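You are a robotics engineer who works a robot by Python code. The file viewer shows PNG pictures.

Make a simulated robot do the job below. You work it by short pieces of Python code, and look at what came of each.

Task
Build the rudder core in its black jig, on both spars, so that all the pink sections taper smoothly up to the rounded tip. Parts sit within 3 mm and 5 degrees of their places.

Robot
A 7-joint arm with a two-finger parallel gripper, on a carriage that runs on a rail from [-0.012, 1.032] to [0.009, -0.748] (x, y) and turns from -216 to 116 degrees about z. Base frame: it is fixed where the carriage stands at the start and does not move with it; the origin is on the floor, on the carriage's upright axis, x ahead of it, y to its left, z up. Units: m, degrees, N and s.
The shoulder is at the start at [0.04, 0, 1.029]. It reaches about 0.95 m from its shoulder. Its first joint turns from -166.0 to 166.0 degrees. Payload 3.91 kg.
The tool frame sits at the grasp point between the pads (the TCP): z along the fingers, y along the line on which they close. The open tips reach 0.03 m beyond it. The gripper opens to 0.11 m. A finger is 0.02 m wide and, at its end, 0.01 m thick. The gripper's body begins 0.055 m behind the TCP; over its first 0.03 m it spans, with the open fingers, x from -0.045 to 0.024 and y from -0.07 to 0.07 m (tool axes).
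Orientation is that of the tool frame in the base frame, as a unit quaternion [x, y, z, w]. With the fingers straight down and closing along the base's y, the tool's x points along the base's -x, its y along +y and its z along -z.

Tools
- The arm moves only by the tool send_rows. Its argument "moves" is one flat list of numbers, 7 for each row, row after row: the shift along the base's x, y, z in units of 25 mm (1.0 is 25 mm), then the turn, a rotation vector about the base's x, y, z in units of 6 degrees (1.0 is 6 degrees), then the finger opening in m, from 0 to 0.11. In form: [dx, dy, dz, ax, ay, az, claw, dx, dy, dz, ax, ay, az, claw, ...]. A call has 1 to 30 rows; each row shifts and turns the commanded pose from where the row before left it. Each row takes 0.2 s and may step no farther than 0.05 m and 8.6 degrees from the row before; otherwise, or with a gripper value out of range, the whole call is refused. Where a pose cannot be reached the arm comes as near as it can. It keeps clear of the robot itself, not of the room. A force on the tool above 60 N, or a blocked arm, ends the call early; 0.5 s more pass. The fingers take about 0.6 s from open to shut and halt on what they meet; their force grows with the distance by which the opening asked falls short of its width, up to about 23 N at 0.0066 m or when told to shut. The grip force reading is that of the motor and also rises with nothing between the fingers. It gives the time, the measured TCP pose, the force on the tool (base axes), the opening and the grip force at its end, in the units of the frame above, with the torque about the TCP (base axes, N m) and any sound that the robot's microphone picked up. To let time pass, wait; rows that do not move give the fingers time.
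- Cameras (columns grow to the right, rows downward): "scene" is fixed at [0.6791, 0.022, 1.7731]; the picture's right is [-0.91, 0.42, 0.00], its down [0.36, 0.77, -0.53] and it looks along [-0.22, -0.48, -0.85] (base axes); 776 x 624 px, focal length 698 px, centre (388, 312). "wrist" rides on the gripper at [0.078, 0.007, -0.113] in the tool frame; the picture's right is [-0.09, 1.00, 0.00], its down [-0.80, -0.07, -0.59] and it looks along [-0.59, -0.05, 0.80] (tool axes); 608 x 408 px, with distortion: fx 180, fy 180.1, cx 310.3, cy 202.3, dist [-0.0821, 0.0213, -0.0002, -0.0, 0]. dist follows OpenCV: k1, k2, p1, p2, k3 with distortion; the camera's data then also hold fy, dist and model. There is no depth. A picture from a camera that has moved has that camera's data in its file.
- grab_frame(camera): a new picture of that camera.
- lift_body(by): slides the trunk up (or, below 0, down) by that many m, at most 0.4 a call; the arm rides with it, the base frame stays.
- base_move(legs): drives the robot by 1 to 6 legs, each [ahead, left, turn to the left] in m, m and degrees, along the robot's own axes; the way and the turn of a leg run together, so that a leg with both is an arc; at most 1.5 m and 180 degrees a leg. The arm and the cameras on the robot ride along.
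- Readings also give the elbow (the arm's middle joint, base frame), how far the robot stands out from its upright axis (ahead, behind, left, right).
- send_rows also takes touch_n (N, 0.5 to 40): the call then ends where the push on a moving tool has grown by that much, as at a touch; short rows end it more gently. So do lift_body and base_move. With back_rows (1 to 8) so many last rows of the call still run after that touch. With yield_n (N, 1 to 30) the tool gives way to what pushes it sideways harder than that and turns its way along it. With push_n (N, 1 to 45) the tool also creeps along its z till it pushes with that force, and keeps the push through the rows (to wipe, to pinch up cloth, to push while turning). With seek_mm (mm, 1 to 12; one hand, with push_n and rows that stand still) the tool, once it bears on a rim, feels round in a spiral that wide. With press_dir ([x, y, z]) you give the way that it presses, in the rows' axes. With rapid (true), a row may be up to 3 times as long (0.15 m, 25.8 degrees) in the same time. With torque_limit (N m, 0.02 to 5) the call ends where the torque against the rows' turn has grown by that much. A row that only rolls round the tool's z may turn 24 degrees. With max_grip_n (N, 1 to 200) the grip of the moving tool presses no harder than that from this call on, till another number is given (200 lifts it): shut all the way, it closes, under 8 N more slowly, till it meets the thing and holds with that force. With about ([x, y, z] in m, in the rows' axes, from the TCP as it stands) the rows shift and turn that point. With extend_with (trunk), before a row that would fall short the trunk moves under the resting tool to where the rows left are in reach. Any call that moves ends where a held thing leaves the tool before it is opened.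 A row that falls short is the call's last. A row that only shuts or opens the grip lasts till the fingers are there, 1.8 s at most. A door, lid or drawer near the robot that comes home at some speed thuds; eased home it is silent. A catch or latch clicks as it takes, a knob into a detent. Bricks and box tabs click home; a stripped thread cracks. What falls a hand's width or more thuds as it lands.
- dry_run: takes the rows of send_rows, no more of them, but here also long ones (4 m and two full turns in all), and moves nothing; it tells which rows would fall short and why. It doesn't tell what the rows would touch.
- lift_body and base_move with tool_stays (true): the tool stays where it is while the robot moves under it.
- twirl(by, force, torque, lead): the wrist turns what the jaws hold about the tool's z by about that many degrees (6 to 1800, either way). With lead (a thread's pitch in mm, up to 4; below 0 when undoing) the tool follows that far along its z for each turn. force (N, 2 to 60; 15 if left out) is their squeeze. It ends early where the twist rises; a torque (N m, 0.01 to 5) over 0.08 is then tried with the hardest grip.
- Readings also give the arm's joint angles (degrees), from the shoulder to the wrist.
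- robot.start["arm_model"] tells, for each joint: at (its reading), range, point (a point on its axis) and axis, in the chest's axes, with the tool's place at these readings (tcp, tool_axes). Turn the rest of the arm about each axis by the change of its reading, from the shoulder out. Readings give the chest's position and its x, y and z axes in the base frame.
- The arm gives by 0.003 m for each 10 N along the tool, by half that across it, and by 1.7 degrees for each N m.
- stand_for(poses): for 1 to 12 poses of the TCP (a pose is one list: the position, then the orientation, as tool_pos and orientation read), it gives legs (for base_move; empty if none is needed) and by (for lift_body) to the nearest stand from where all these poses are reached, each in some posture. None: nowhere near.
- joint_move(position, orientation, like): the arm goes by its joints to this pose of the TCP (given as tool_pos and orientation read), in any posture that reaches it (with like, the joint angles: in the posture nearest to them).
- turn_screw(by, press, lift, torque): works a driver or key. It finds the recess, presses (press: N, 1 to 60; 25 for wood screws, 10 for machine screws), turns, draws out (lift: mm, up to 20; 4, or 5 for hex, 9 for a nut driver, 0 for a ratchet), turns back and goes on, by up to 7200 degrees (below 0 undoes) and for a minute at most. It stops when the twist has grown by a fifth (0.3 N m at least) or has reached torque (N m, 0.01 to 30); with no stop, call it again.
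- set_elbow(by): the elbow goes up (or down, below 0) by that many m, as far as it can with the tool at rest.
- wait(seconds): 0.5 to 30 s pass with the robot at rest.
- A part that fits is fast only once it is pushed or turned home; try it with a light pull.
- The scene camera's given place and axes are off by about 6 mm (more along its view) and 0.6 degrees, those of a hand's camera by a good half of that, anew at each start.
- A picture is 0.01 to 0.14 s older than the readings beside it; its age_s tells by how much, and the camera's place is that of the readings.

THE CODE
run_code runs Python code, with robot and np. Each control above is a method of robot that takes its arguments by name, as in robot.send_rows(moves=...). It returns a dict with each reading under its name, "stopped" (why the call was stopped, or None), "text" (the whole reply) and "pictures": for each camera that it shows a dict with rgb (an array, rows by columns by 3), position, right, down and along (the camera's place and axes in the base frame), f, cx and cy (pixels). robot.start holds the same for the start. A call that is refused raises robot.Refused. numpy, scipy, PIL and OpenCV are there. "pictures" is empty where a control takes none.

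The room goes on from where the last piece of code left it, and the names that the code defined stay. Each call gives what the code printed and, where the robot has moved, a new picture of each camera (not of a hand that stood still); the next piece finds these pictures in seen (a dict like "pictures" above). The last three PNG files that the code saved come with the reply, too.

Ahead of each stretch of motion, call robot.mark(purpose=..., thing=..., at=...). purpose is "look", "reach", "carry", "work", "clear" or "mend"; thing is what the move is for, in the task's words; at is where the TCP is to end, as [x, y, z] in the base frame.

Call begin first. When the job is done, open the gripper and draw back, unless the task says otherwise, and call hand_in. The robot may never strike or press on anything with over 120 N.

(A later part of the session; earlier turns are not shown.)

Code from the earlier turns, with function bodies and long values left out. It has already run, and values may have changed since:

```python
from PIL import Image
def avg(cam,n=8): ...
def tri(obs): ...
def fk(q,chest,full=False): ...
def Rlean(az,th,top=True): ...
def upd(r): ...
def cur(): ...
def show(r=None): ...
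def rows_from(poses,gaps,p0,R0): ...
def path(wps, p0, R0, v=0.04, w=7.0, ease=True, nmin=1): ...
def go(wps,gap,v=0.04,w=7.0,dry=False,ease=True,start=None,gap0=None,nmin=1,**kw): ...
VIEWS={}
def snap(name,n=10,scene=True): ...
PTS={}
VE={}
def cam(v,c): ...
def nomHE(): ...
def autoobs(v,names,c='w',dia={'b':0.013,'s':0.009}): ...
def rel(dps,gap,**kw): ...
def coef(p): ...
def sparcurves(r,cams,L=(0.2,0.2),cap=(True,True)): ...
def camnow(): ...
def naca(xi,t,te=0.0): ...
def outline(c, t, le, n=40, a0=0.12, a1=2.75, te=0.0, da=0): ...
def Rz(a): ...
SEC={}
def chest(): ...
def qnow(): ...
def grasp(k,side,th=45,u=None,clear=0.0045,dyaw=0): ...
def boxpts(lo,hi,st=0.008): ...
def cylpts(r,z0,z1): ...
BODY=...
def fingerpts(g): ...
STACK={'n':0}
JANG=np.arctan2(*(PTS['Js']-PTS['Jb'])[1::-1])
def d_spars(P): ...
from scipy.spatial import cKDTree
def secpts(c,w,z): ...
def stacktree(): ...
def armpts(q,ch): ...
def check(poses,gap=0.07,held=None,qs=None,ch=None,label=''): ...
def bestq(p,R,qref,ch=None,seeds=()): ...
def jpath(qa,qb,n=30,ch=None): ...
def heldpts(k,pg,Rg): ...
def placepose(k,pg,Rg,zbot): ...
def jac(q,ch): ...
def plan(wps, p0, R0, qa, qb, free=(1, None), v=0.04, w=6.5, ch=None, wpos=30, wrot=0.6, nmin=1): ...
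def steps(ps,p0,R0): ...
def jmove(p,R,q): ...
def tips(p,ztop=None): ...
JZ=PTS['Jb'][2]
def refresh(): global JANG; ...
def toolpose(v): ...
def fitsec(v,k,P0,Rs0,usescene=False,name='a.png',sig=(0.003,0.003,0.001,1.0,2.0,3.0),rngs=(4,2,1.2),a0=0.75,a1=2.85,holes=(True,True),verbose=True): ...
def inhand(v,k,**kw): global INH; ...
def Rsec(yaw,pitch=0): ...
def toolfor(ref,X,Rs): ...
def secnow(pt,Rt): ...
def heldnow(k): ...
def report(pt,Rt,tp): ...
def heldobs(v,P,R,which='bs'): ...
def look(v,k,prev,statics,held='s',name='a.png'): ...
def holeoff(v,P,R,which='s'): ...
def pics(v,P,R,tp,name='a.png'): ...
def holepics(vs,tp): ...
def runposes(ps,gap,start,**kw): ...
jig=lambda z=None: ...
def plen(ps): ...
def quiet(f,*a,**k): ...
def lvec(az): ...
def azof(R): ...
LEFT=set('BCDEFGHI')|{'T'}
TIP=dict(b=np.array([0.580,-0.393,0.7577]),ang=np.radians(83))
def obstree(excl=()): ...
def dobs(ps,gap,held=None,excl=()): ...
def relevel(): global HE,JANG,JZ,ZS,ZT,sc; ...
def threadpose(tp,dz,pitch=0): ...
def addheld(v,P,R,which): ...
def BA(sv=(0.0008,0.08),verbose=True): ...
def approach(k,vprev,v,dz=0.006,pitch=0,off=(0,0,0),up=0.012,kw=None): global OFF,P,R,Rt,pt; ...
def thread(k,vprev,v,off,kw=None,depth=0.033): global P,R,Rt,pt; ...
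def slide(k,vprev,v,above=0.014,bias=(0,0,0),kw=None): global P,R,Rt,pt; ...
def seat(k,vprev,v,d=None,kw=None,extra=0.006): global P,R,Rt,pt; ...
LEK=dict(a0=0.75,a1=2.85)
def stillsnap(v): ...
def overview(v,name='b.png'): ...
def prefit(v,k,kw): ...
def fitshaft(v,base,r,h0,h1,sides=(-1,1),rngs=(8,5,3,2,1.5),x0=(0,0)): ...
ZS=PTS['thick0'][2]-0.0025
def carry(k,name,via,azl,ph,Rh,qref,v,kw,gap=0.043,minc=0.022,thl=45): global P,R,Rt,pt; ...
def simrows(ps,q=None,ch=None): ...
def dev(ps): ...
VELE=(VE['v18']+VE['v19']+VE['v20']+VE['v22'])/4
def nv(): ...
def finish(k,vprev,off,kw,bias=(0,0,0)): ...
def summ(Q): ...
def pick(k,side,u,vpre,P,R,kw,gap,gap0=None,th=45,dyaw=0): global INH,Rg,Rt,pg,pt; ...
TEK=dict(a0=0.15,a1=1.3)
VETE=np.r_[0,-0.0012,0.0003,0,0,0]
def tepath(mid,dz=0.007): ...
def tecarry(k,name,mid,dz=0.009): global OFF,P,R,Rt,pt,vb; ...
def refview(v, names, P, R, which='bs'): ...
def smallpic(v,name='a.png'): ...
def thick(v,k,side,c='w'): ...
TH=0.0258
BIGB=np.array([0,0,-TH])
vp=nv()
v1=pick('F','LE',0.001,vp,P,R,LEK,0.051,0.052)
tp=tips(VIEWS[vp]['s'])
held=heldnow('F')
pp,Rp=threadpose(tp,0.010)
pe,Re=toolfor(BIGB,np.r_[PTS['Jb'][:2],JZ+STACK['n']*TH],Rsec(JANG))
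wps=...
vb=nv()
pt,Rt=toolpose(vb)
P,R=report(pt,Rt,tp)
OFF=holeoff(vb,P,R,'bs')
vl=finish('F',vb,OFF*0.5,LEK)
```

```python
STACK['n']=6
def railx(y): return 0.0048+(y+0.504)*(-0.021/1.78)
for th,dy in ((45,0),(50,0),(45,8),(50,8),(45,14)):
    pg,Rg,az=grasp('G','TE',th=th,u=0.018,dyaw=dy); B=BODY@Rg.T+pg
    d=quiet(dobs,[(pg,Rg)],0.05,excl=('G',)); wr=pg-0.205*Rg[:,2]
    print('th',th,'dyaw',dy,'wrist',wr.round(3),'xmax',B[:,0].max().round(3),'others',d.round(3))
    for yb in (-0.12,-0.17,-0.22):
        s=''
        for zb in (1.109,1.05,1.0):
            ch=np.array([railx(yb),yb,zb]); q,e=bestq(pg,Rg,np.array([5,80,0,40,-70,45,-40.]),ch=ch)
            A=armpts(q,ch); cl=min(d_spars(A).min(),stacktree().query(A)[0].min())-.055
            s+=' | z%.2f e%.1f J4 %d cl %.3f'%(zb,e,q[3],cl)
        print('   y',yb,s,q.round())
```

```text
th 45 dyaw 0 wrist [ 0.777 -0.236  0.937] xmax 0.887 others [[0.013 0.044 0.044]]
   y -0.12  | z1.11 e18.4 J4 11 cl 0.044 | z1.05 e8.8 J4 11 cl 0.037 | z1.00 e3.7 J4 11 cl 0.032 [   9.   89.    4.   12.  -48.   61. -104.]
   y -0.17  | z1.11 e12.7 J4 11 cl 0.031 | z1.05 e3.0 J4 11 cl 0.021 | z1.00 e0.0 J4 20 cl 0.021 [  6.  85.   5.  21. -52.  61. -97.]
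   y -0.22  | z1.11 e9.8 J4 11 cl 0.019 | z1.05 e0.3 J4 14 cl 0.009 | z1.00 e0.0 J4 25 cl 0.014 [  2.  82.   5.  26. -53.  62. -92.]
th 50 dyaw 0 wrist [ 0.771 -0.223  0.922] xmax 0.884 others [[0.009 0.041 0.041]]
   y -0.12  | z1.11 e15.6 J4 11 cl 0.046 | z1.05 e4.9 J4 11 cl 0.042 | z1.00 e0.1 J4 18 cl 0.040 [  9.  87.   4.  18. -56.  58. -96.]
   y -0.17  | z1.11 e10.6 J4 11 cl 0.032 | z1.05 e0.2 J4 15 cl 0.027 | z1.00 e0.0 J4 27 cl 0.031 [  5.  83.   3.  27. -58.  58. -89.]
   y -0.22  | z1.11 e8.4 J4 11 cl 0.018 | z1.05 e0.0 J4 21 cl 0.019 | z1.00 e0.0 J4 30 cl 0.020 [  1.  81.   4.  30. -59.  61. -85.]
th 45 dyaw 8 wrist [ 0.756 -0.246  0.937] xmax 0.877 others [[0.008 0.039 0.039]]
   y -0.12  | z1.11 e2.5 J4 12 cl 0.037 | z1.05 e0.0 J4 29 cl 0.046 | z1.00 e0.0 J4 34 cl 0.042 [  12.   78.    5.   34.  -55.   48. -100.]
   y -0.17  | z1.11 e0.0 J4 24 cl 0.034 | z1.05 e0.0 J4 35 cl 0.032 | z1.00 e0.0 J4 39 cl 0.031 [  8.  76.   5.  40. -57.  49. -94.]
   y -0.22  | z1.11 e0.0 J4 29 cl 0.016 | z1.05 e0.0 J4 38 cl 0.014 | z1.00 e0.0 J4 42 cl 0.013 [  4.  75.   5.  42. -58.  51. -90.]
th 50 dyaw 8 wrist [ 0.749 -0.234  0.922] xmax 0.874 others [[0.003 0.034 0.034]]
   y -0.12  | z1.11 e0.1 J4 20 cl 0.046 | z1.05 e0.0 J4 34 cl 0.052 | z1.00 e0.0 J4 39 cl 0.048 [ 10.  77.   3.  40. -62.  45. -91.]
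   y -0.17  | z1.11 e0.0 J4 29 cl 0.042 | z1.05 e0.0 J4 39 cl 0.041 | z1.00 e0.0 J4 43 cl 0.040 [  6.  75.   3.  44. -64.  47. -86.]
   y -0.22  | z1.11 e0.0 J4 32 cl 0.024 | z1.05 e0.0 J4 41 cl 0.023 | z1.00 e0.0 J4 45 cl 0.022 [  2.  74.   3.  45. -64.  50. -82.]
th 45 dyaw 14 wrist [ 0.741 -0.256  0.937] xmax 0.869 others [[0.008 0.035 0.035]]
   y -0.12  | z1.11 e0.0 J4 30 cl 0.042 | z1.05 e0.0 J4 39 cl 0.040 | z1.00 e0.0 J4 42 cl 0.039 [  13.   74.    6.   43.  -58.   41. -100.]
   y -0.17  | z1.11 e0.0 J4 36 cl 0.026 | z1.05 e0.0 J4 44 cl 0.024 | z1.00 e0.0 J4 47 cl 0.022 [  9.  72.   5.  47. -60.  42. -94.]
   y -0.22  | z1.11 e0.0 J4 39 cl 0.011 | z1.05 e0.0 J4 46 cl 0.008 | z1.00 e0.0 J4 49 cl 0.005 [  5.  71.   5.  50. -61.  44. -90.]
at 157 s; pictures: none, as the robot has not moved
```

```python
print(PTS['Kb'],PTS['Ks'])
def obstree(excl=()):
    L=[boxpts([.682,-.396,.759],[.734,-.271,.8095]),boxpts([.448,-.505,.759],[.546,-.24,.795]),boxpts([.345,-.192,.79],[.9,0.1,.819],.015),boxpts([.29,-1.1,.76],[.9,-1.02,.797],.015),boxpts([.44,-1.2,.79],[.58,-1.04,.9],.015)]
    for k in LEFT:
        if k in excl: continue
        if k=='T': L+= [secpts(.111,.0295,h)@Rz(TIP['ang']).T+TIP['b'] for h in (0,.02,.04)]
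        else:
            S=SEC[k]; L+=[secpts(S['c']+.012*a,S['c']*S['t']+.002*a,-TH*a)@Rz(S['ang']).T+S['b'] for a in (0,.5,1)]
    return cKDTree(np.vstack(L))
YB=-0.13; ch1=np.array([railx(YB),YB,1.109]); ch2=ch1-[0,0,0.11]
pg,Rg,az=grasp('G','TE',th=45,u=0.018,dyaw=4,clear=0.006); az0=azof(Rt)
pr=np.array([0.51,-0.255,1.02])
ps=path([(pt+0.03*lvec(az0)+[0,0,0.04],Rt),(pr,Rt)],pt,Rt); Q=simrows(ps); q=Q[-1]
for t in np.linspace(0,1,15)[1:]: q=simrows([(pr,Rt)],q,chest()+t*(ch1-chest()))[-1]
print('after base',q.round())
pa=pg+0.008*lvec(az)+[0,0,0.11+0.04]
ps=path([((0.66,-0.27,1.0),Rlean(102,45)),(pa,Rg)],pr,Rt); Q=simrows(ps,q,ch1); print(summ(Q)); check(ps,0.052,qs=Q,ch=ch1); dobs(ps,0.052)
pb=pa-[0,0,.11]; ps=path([(pg,Rg)],pb,Rg,v=0.015); Q2=simrows(ps,Q[-1],ch2); print(summ(Q2)); check([(pb,Rg)]+ps,0.052,qs=np.vstack([Q[-1],Q2]),ch=ch2); dobs(ps,0.052,excl=('G',))
for q_ in (Q[-1],Q2[-1]): print(fk(q_,ch2,True)[2][[3,5]])
sc_=cam('v0','s'); print('spindle',tri([(cam('v31','w'),401,63),(cam('v32','w'),449,79)]))
```

```text
[ 0.7067 -0.3044  0.8084] [ 0.7073 -0.3645  0.8084]
after base [  1.  29.   4. 113. -58.  59. -46.]
end [ 11.  75.  11.  34. -59.  56. -98.] maxstep 11 J3 4..11 J5 -61..-58 J6 54..58 J7 -97..-48
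 min: body,fing,held,arm to core | zbody zheld zarm | -xmax ymin -ikerr
   [ 0.074  0.026  0.026  0.09   0.949  0.915  1.033 -0.879 -0.406  0.   ] [1 0 0 9 9 9 9 9 9 0] n 10 J end [ 11.  75.  11.  34. -59.  56. -98.]
   others: body,fing,held [0.146 0.123 0.123] [9 8 8]
end [ 11.  82.  11.  28. -60.  55. -99.] maxstep 2 J3 11..11 J5 -59..-59 J6 54..55 J7 -98..-97
 min: body,fing,held,arm to core | zbody zheld zarm | -xmax ymin -ikerr
   [ 0.201  0.249  0.249  0.033  0.799  0.765  0.883 -0.882 -0.413  0.   ] [0 0 0 3 3 3 3 3 3 0] n 4 J end [ 11.  82.  11.  28. -60.  55. -99.]
   others: body,fing,held [0.009 0.04  0.04 ] [2 2 2]
[[ 0.4115 -0.1973  1.0586]
 [ 0.7625 -0.2337  0.9781]]
[[ 0.4157 -0.1978  1.0184]
 [ 0.7659 -0.241   0.9381]]
spindle (array([ 0.7661, -0.1308,  0.9236]), [array([-0. ,  0.1]), array([ 0.1, -0.1])])
at 157 s; pictures: none, as the robot has not moved
```

```python
vE=[v for v in VIEWS if abs(VIEWS[v]['w']['tp'][1]+0.3578)<0.0003][0]
ims=[np.array(Image.fromarray(np.clip(VIEWS[v]['w']['rgb'],0,255).astype(np.uint8)).crop(b).resize((720,520),Image.BICUBIC)) for v,b in (('v31',(300,0,480,130)),('v32',(340,0,520,130)))]
Image.fromarray(np.hstack(ims)).save('a.png')
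ims=[np.array(Image.fromarray(np.clip(VIEWS[v]['w']['rgb'],0,255).astype(np.uint8)).crop(b).resize((720,520),Image.BICUBIC)) for v,b in (('v22',(20,278,200,408)),(vl,(0,278,180,408)))]
Image.fromarray(np.hstack(ims)).save('b.png')
```

```text
at 157 s; pictures: a.png, b.png
```

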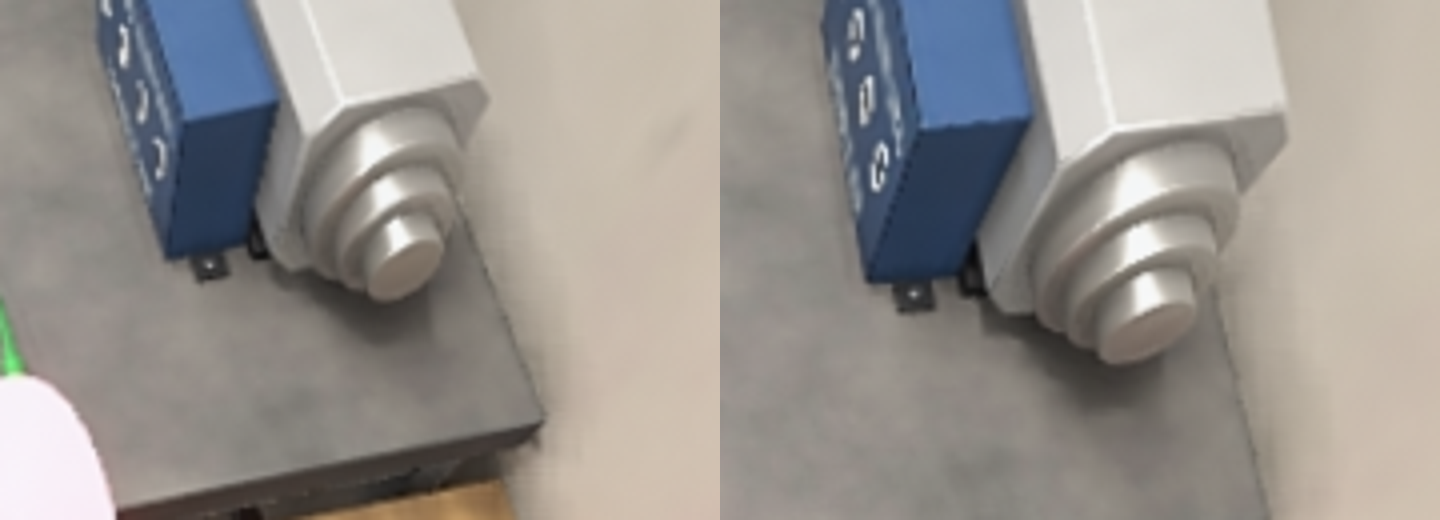

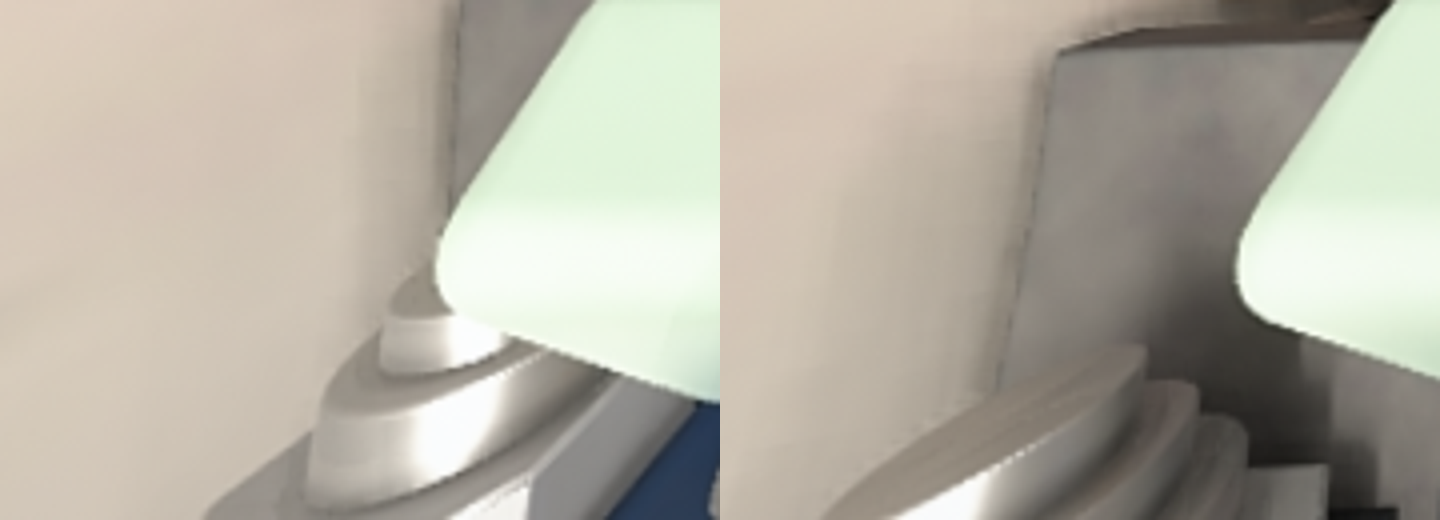

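```python
def t2(a,b): return tri([(cam('v31','w'),300+a[0]/4-.4,a[1]/4-.4),(cam('v32','w'),340+(b[0]-720)/4-.4,b[1]/4-.4)])[0]
print('nose face',t2((405,268),(1148,333)))
print('body top front',t2((344,106),(1114,132)),t2((474,79),(1281,113)))
print('blue top',t2((184,121),(920,127)),t2((275,101),(1030,117)))
MACH=np.vstack([boxpts([.735,-.14,.89],[.80,-.1,.96],.01),boxpts([.70,-.12,.86],[.83,-.05,.99],.01),boxpts([.68,-.07,.82],[.85,.2,1.02],.012),boxpts([.62,-.06,.82],[.70,.2,.97],.012)])
mt=cKDTree(MACH)
def dmach(ps,Q,ch):
    return np.array([[mt.query(BODY@R.T+p)[0].min(),mt.query(armpts(q,ch))[0].min()-.055] for (p,R),q in zip(ps,Q)]).min(0).round(3)
YB=-0.125; ch1=np.array([railx(YB),YB,1.109]); ch2=ch1-[0,0,0.11]
ps=path([(pt+0.03*lvec(az0)+[0,0,0.04],Rt),(pr,Rt)],pt,Rt); Q=simrows(ps); q=Q[-1]
for t in np.linspace(0,1,15)[1:]: q=simrows([(pr,Rt)],q,chest()+t*(ch1-chest()))[-1]
wG=[((0.62,-0.285,1.02),Rlean(100,45)),((0.75,-0.34,0.99),Rlean(112,45)),(pa,Rg)]
ps=path(wG,pr,Rt); Q=simrows(ps,q,ch1); print(summ(Q),dmach(ps,Q,ch1)); o,_=check(ps,0.052,qs=Q,ch=ch1)
ps=path([(pg,Rg)],pb,Rg,v=0.015); Q2=simrows(ps,Q[-1],ch2); print(summ(Q2),dmach(ps,Q2,ch2)); check(ps,0.052,qs=Q2,ch=ch2);
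```

```text
nose face [ 0.7803 -0.1187  0.8997]
body top front [ 0.7504 -0.0452  0.9404] [ 0.8171 -0.0539  0.9477]
blue top [ 0.671  -0.0112  0.9228] [ 0.7222 -0.0174  0.9284]
end [ 12.  76.  11.  33. -59.  56. -98.] maxstep 12 J3 4..11 J5 -62..-59 J6 51..57 J7 -98..-49 [0.105 0.095]
 min: body,fing,held,arm to core | zbody zheld zarm | -xmax ymin -ikerr
   [ 0.064  0.022  0.022  0.09   0.949  0.915  1.033 -0.879 -0.406  0.   ] [2 0 0 9 9 9 9 9 9 0] n 10 J end [ 12.  76.  11.  33. -59.  56. -98.]
end [ 12.  82.  11.  27. -59.  55. -99.] maxstep 2 J3 11..11 J5 -59..-59 J6 54..55 J7 -99..-98 [0.064 0.038]
 min: body,fing,held,arm to core | zbody zheld zarm | -xmax ymin -ikerr
   [ 0.202  0.25   0.25   0.034  0.799  0.765  0.883 -0.882 -0.413  0.   ] [0 0 0 2 2 2 2 2 2 0] n 3 J end [ 12.  82.  11.  27. -59.  55. -99.]
at 157 s; pictures: none, as the robot has not moved
```

```python
robot.mark(purpose='clear',thing='sixth pink section',at=[0.51,-0.25,1.02])
rel([(0,0,0)],0.052)
pr=np.array([0.51,-0.25,1.02])
go([(pt+0.03*lvec(az0)+[0,0,0.04],Rt),(pr,Rt)],0.052,start=(pt,Rt))
robot.mark(purpose='reach',thing='seventh pink section',at=pg.tolist())
r=upd(robot.base_move(legs=[[-0.0045,0.379,0]],tool_stays=True)); show(r); print(r['chest position'],r['robot x, y, heading'],r['chest axes'])
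v=nv(); snap(v); pt,Rt=toolpose(v); print('tips',((tips(VIEWS[v]['s'])-jig(ZS))*1000).round(1)[:,:2].tolist())
autoobs(v,['Kb','Ks','Gb','Gs','Hb','Hs'])
```

```text
stop: None | t 157.2 pos [0.4959, -0.2964, 0.9542] q [0.655, -0.654, 0.27, 0.265] F [0.3, -0.6, 0.8] T [0.0, -0.04, 0.04] gap 0.0523 grip 0.0 
   J [-27.0, 47.4, 15.5, 91.7, -44.0, 81.2, -26.3] elbow [0.3117, -0.3565, 1.3392]
    {'mean force': [-0.5, 0.0, 0.15], "joints allow a turn about the tool's z of": [280.0, -160.0]}
stop: None | t 158.3 pos [0.5123, -0.2518, 1.0171] q [0.655, -0.655, 0.268, 0.266] F [0.0, 0.3, -0.3] T [-0.02, 0.0, -0.02] gap 0.0523 grip 0.2 
   J [-29.8, 46.8, 16.6, 80.8, -41.7, 91.2, -31.5] elbow [0.3007, -0.3442, 1.3418]
    {"joints allow a turn about the tool's z of": [280.0, -150.0]}
stop: None | t 166.0 pos [0.511, -0.2629, 1.0142] q [-0.654, 0.655, -0.269, -0.266] F [0.3, -0.4, 0.9] T [0.01, 0.0, 0.0] gap 0.0523 grip 0.1 
   J [1.6, 29.1, 4.1, 112.9, -58.7, 58.0, -46.1] elbow [0.2602, -0.1344, 1.4245]
[0.0008, -0.1346, 1.1086] [0.0017, -0.1349, -0.0] [[1.0, 0.0, 0.0], [0.0, 1.0, -0.0001], [0.0, 0.0001, 1.0]]
tips [[-0.1, 1.5], [-0.5, 1.2]]
Kb [-0.09 -0.72]; Ks [-0.06 -0.77]; Gb [-0.02 -0.81]; Gs [-0.05 -0.78];
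at 166 s; pictures: scene, wrist
```

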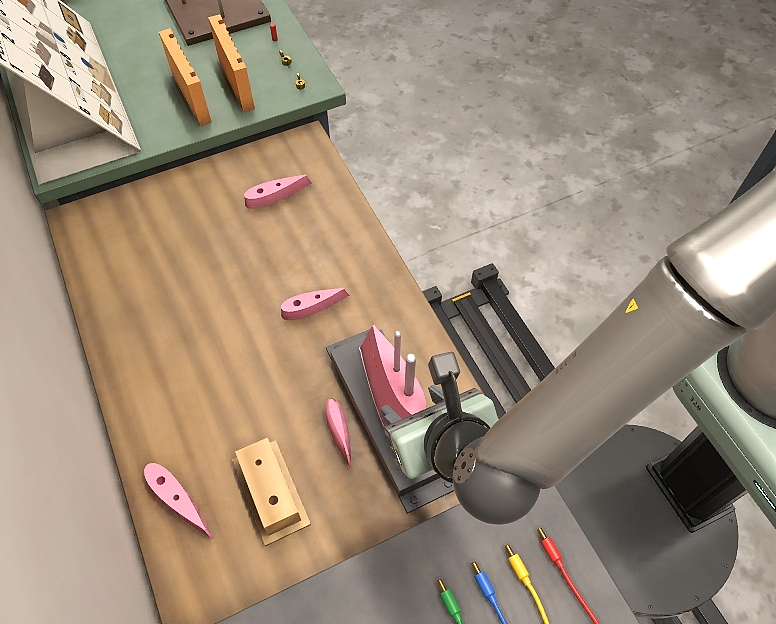

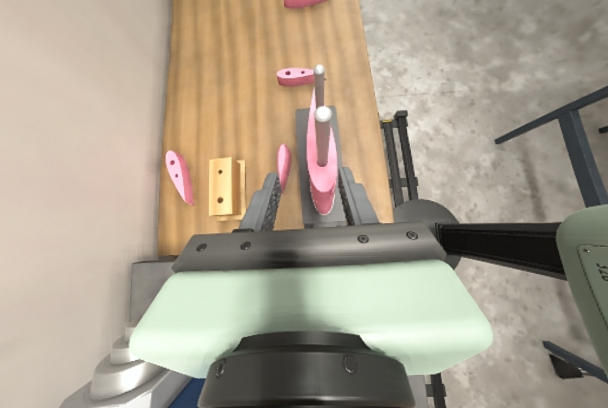

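```python
ch1=chest(); ch2=ch1-[0,0,0.11]
wG=[((0.56,-0.26,1.02),Rlean(93,45)),((0.66,-0.295,1.015),Rlean(103,45)),((0.76,-0.34,0.985),Rlean(112,45)),(pa,Rg)]
ps=path(wG,pt,Rt); Q=simrows(ps); print(summ(Q),dmach(ps,Q,ch1)); o,_=check(ps,0.052,qs=Q); print(o[:,1].round(3))
ps2=path([(pg,Rg)],pb,Rg,v=0.015); Q2=simrows(ps2,Q[-1],ch2); print(summ(Q2),dmach(ps2,Q2,ch2)); check(ps2,0.052,qs=Q2,ch=ch2)
r=robot.dry_run(moves=rows_from(ps,[0.055]*len(ps),pt,Rt)); print(r['text'])
assert o[:,1].min()>0.013 and 'every row' in r['text']
go(wG,0.055,gap0=0.052,start=(pt,Rt))
vp=nv(); P,R=prefit(vp,'G',TEK)
```

```text
end [ 11.  75.  11.  35. -59.  56. -97.] maxstep 11 J3 4..11 J5 -62..-58 J6 52..59 J7 -97..-48 [0.098 0.095]
 min: body,fing,held,arm to core | zbody zheld zarm | -xmax ymin -ikerr
   [ 0.071  0.021  0.021  0.09   0.949  0.915  1.033 -0.879 -0.406  0.   ] [2 0 0 9 9 9 9 9 9 0] n 10 J end [ 11.  75.  11.  35. -59.  56. -97.]
[0.021 0.042 0.072 0.106 0.137 0.166 0.198 0.225 0.245 0.254]
end [ 11.  81.  11.  29. -60.  55. -98.] maxstep 2 J3 11..11 J5 -59..-59 J6 54..55 J7 -97..-97 [0.064 0.039]
 min: body,fing,held,arm to core | zbody zheld zarm | -xmax ymin -ikerr
   [ 0.202  0.25   0.25   0.033  0.799  0.765  0.883 -0.882 -0.413  0.   ] [0 0 0 2 2 2 2 2 2 0] n 3 J end [ 11.  81.  11.  29. -60.  55. -98.]
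every row is in reach
stop: None | t 168.7 pos [0.821, -0.3649, 0.9442] q [0.783, -0.49, 0.325, 0.202] F [-0.7, 0.3, 0.4] T [-0.02, -0.01, 0.01] gap 0.0554 grip 0.1 
   J [11.0, 72.8, 9.3, 39.0, -58.6, 53.6, -95.4] elbow [0.4102, -0.1978, 1.1862]
    {"joints allow a turn about the tool's z of": [280.0, -80.0]}
fit rms px 0.35 n 128
 corr mm [-2.2  -0.19 -3.87] deg [0.   0.   0.37] grow [0.17 0.  ]
tips [[0.7, -1.0], [-0.4, 1.2]]
at 169 s; pictures: scene, wrist, a.png, b.png
```

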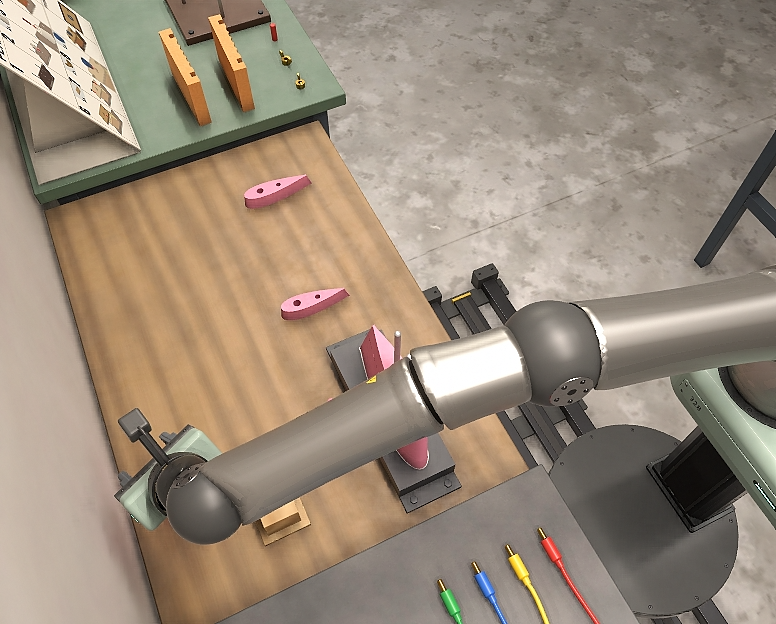

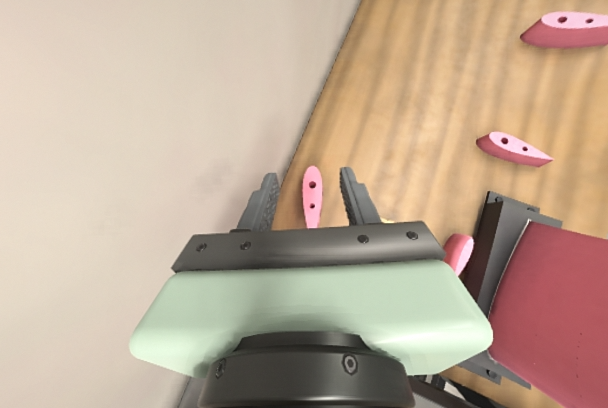

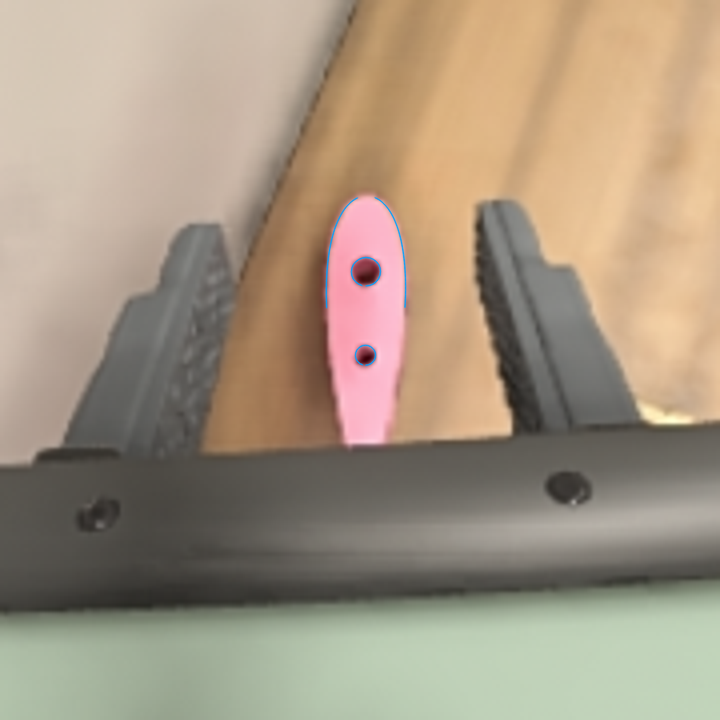

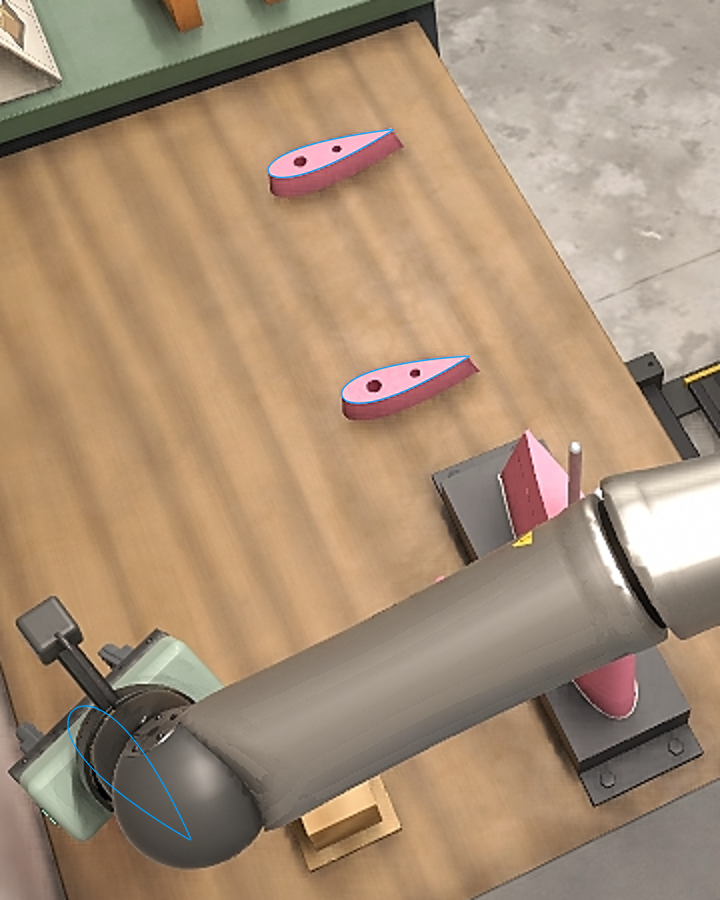

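```python
import inspect
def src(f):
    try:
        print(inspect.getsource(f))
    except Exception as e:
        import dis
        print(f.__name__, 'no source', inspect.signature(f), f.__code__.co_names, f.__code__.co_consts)
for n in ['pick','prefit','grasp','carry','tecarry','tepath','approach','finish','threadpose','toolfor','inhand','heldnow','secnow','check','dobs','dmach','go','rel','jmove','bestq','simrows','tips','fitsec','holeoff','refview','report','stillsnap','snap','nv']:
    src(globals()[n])
print(cur(), qnow(), chest())
```

```text
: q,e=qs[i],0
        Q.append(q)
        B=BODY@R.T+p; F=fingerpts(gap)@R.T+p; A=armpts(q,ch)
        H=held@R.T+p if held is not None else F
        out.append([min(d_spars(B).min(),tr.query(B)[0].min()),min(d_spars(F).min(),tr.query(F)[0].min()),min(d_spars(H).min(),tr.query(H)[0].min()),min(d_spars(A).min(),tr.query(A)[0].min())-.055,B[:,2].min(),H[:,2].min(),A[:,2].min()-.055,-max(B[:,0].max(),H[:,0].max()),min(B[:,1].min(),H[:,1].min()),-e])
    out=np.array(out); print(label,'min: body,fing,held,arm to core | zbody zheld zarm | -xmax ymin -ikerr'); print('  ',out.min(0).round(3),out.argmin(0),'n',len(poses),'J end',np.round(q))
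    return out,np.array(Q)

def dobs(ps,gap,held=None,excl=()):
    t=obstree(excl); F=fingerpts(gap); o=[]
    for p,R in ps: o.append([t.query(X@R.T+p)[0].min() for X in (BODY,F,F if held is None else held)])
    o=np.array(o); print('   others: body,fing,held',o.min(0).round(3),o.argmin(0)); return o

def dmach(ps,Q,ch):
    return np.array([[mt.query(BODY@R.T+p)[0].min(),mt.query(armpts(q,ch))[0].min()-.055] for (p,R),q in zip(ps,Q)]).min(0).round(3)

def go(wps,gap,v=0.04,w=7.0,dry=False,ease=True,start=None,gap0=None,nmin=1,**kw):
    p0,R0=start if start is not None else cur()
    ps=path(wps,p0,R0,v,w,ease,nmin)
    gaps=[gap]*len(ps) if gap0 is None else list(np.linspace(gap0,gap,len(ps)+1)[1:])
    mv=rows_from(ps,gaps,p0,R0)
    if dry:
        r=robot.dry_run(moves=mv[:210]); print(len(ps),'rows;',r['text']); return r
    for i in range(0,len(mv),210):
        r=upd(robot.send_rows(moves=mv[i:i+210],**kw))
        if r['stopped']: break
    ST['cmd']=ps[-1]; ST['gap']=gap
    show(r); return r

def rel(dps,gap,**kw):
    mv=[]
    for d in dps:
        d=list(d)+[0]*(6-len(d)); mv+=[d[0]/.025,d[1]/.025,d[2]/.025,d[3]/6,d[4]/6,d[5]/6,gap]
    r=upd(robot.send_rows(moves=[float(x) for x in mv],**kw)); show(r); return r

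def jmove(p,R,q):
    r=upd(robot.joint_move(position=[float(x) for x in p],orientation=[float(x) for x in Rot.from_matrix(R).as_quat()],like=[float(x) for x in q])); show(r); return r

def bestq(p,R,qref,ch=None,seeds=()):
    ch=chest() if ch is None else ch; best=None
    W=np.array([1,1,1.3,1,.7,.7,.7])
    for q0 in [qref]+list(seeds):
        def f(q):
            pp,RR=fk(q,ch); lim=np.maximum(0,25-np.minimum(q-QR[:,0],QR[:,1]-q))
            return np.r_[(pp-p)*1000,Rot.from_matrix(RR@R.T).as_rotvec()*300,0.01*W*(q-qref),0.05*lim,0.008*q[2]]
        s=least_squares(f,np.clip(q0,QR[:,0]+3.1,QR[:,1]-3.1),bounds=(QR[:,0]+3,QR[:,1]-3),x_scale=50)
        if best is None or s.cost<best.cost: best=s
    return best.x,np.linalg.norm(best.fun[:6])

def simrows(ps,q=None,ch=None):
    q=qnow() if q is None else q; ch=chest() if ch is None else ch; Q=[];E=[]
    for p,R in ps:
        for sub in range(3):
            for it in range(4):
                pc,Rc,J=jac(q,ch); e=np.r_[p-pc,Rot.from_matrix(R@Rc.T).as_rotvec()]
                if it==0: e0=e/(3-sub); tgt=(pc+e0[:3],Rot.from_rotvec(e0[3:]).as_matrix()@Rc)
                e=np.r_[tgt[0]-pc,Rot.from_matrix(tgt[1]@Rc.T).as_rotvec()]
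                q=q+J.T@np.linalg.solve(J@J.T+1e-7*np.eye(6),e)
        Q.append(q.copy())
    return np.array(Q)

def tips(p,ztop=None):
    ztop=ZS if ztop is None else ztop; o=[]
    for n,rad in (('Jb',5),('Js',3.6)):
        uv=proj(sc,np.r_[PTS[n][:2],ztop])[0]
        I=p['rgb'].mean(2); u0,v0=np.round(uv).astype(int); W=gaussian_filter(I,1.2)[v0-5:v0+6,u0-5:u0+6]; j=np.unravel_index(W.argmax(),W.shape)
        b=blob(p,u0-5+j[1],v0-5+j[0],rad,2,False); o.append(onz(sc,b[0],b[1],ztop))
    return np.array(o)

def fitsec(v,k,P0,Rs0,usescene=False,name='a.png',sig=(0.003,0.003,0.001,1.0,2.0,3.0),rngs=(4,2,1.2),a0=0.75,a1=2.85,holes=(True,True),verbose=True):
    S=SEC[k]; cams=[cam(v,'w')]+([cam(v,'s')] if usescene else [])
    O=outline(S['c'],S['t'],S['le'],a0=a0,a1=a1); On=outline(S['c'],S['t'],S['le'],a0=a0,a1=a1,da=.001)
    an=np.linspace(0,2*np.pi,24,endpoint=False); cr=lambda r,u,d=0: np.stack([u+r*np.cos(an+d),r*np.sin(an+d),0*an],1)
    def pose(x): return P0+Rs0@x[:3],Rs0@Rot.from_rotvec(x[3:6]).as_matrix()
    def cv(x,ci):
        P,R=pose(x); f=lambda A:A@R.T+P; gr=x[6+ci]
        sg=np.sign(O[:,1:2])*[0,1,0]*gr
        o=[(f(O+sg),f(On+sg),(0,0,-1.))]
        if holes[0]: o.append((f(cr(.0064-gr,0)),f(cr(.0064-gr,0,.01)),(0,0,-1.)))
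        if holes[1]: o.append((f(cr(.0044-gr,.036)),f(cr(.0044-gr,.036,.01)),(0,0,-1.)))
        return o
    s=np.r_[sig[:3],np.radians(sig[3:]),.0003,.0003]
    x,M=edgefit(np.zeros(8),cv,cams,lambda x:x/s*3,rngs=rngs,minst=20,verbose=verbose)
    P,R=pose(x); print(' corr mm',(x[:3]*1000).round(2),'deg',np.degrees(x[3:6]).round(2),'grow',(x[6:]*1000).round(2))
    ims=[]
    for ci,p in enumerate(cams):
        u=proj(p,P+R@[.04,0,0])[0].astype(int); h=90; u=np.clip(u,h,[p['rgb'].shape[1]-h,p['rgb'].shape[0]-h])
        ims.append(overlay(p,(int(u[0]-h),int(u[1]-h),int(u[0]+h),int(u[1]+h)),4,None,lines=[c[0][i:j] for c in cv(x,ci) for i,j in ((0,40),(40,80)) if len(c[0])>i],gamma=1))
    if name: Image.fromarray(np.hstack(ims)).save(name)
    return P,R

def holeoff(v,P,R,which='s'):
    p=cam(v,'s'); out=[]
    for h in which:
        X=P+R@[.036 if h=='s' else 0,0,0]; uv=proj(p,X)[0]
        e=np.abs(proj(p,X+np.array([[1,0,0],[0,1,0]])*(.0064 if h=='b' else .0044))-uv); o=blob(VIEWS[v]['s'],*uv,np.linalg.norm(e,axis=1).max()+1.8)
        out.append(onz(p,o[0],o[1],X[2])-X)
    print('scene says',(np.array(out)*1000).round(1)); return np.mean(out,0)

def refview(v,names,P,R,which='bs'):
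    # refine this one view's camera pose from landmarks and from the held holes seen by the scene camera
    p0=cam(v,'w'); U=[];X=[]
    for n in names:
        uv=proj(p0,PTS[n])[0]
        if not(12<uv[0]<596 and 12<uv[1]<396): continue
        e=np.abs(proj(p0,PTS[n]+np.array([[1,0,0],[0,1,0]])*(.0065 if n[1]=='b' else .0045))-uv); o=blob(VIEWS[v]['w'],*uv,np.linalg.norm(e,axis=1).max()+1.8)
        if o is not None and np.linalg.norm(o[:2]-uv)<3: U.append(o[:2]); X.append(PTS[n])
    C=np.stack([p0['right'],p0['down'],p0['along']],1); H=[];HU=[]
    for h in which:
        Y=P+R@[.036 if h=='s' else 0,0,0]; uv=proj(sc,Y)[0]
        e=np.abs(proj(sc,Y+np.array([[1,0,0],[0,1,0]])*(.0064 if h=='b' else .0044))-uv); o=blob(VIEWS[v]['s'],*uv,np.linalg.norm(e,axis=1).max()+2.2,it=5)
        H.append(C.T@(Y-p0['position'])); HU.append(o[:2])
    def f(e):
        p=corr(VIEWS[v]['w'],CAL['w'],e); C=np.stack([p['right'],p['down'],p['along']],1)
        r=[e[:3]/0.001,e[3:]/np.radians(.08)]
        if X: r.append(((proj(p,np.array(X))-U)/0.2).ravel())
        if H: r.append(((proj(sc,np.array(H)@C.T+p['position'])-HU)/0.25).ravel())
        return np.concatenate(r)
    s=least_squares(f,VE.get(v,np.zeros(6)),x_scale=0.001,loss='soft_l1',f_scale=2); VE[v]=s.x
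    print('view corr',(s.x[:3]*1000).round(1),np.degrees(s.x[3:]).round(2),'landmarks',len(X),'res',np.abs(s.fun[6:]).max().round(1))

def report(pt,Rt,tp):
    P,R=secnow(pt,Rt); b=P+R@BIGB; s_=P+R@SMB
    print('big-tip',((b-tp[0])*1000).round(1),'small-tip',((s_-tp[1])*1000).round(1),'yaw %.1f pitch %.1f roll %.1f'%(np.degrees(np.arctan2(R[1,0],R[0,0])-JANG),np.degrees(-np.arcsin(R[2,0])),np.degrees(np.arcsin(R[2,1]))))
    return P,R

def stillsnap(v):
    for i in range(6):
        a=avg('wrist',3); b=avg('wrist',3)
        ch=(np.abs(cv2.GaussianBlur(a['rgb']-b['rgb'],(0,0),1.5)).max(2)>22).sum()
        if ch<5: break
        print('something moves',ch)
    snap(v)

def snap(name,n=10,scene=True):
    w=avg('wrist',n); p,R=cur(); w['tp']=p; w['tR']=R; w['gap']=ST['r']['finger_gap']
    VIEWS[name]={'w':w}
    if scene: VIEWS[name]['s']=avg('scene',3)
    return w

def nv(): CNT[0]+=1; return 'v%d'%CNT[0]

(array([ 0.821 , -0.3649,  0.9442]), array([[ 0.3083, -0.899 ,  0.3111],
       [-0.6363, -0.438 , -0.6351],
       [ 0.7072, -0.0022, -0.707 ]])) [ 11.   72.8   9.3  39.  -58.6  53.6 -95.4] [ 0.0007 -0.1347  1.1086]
at 169 s; pictures: none, as the robot has not moved
```

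```python
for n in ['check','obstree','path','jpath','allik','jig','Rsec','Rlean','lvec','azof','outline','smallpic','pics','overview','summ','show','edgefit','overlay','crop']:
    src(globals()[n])
print(TEK,LEK,VETE,VELE)
print({k:{a:(np.round(b,4) if not isinstance(b,str) else b) for a,b in SEC[k].items()} for k in 'GHI'})
print(TIP)
p=avg('scene',3); Image.fromarray(p['rgb'].astype(np.uint8)).resize((1164,936),Image.LANCZOS).save('s.png')
p=avg('wrist',3); Image.fromarray(p['rgb'].astype(np.uint8)).resize((1216,816),Image.LANCZOS).save('w.png')
```

```text
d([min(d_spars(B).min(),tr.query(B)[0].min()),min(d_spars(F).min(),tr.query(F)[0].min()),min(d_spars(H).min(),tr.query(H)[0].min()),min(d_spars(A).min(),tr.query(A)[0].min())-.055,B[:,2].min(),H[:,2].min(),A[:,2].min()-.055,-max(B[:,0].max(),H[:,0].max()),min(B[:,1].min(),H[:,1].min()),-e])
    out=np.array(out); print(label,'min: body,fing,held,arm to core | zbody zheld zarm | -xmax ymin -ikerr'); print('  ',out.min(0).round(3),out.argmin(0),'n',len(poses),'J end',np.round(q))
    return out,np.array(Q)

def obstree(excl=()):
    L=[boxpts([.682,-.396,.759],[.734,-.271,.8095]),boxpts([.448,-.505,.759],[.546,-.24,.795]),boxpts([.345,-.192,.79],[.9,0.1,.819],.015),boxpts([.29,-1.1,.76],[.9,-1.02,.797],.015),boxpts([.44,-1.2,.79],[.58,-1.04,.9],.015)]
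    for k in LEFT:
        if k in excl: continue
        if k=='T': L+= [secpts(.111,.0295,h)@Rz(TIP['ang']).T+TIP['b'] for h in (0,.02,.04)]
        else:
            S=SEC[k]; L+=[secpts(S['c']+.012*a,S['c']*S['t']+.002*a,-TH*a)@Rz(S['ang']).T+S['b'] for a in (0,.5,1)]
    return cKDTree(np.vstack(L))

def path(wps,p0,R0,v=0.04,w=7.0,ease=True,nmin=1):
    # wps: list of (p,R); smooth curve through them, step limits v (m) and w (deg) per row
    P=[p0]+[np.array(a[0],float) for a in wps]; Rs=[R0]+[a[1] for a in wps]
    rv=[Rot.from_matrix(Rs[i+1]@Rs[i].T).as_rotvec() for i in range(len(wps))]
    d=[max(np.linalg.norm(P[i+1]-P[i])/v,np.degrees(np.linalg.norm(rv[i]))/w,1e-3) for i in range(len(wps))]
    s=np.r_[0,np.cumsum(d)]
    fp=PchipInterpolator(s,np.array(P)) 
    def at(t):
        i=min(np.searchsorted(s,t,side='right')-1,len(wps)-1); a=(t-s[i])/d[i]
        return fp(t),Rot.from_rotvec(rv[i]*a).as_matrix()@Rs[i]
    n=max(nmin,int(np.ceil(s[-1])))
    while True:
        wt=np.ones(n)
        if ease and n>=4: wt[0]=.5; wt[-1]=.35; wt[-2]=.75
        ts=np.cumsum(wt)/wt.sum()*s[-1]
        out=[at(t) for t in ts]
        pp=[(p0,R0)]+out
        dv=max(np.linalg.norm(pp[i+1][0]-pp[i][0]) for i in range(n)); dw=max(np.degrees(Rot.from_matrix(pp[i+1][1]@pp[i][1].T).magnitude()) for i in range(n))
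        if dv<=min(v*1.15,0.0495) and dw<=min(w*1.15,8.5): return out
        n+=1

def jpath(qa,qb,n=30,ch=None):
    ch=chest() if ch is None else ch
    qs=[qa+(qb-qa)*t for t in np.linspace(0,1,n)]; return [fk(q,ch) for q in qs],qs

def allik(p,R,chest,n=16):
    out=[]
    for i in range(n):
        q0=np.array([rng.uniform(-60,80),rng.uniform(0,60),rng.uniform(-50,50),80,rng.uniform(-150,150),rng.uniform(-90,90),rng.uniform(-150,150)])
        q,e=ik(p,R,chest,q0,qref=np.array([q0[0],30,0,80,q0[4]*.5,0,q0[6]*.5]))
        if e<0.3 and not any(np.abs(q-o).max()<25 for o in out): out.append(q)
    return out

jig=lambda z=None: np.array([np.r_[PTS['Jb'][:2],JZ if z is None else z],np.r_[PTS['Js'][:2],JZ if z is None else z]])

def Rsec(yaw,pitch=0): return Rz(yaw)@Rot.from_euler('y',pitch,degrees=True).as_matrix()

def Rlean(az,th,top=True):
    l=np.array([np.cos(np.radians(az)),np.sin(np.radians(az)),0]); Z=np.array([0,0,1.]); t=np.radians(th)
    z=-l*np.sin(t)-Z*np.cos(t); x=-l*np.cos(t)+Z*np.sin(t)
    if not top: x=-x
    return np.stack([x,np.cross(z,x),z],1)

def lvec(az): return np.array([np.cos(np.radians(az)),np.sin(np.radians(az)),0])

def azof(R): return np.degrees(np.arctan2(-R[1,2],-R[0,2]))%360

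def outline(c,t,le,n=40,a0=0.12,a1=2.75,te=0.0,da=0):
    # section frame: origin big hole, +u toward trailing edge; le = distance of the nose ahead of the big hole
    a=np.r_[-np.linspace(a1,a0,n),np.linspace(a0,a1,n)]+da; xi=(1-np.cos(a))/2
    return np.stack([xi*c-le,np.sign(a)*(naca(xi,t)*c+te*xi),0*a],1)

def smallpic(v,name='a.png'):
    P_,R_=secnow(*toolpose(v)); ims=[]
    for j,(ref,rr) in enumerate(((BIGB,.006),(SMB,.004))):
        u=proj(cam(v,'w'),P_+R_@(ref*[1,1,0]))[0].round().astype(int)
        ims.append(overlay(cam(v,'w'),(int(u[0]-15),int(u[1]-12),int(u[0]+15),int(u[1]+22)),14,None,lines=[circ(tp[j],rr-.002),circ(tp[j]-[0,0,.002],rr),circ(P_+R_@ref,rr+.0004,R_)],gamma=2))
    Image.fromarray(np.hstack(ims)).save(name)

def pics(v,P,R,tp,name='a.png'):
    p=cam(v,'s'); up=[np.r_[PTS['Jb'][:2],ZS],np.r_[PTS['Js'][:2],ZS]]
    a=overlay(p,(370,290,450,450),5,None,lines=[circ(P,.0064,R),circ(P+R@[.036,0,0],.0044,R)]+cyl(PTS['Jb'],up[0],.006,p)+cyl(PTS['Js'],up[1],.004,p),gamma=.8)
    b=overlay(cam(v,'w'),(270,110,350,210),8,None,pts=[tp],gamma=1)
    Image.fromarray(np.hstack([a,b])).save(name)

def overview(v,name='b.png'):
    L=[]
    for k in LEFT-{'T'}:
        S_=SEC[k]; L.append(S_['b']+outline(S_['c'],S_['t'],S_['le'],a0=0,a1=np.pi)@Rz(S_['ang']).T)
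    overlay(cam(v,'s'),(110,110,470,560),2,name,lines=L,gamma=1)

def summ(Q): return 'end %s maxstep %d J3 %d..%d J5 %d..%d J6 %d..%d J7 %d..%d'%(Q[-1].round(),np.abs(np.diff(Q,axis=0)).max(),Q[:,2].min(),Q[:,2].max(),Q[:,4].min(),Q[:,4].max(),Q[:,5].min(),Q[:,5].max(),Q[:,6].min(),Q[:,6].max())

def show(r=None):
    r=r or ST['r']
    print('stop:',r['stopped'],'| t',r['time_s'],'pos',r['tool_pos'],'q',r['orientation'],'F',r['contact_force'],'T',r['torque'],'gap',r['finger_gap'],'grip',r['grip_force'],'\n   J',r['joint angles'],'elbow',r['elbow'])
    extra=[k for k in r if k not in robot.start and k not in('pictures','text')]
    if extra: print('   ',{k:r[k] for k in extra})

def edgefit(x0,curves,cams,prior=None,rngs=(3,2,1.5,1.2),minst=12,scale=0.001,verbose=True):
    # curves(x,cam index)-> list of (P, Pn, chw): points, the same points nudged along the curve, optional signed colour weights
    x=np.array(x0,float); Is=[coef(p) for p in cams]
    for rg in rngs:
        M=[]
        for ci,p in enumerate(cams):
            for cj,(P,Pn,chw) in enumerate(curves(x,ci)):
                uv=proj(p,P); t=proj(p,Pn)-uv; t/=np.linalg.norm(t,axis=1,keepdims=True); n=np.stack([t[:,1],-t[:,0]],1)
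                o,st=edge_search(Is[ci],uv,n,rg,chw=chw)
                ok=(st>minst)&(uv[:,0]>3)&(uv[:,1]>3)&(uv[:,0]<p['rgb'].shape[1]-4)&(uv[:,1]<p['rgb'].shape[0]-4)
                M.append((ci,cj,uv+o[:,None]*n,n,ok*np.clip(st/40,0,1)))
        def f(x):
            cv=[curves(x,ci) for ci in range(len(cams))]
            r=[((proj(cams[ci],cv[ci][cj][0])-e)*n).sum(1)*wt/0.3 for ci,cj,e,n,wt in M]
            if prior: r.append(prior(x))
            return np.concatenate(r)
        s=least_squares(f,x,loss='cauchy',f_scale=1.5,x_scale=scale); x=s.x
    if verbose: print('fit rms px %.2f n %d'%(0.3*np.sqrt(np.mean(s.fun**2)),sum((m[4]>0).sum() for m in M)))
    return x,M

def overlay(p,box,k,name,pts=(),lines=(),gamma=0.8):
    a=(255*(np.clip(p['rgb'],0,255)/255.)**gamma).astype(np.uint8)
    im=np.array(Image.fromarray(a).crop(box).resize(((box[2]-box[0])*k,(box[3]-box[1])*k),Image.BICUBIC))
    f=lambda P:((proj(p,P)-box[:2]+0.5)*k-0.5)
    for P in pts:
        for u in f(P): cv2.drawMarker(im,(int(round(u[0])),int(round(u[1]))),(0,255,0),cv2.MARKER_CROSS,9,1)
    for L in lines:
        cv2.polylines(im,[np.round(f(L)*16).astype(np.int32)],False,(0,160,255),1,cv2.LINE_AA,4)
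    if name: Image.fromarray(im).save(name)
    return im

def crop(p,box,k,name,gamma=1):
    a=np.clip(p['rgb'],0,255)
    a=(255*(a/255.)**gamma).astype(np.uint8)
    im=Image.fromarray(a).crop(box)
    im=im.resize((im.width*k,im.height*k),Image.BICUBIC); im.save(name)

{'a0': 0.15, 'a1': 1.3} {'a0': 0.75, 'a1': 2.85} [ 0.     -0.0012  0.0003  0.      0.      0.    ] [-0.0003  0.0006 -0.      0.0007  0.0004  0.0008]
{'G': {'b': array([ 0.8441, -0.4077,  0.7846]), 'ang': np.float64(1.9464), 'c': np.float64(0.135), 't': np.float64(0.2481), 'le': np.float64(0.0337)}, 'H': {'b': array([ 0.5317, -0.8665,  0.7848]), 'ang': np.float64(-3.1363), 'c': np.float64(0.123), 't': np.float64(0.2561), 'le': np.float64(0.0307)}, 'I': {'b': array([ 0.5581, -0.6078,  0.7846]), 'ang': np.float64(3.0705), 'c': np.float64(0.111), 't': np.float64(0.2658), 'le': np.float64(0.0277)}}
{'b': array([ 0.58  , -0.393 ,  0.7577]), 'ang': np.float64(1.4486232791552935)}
at 169 s; pictures: s.png, w.png
```

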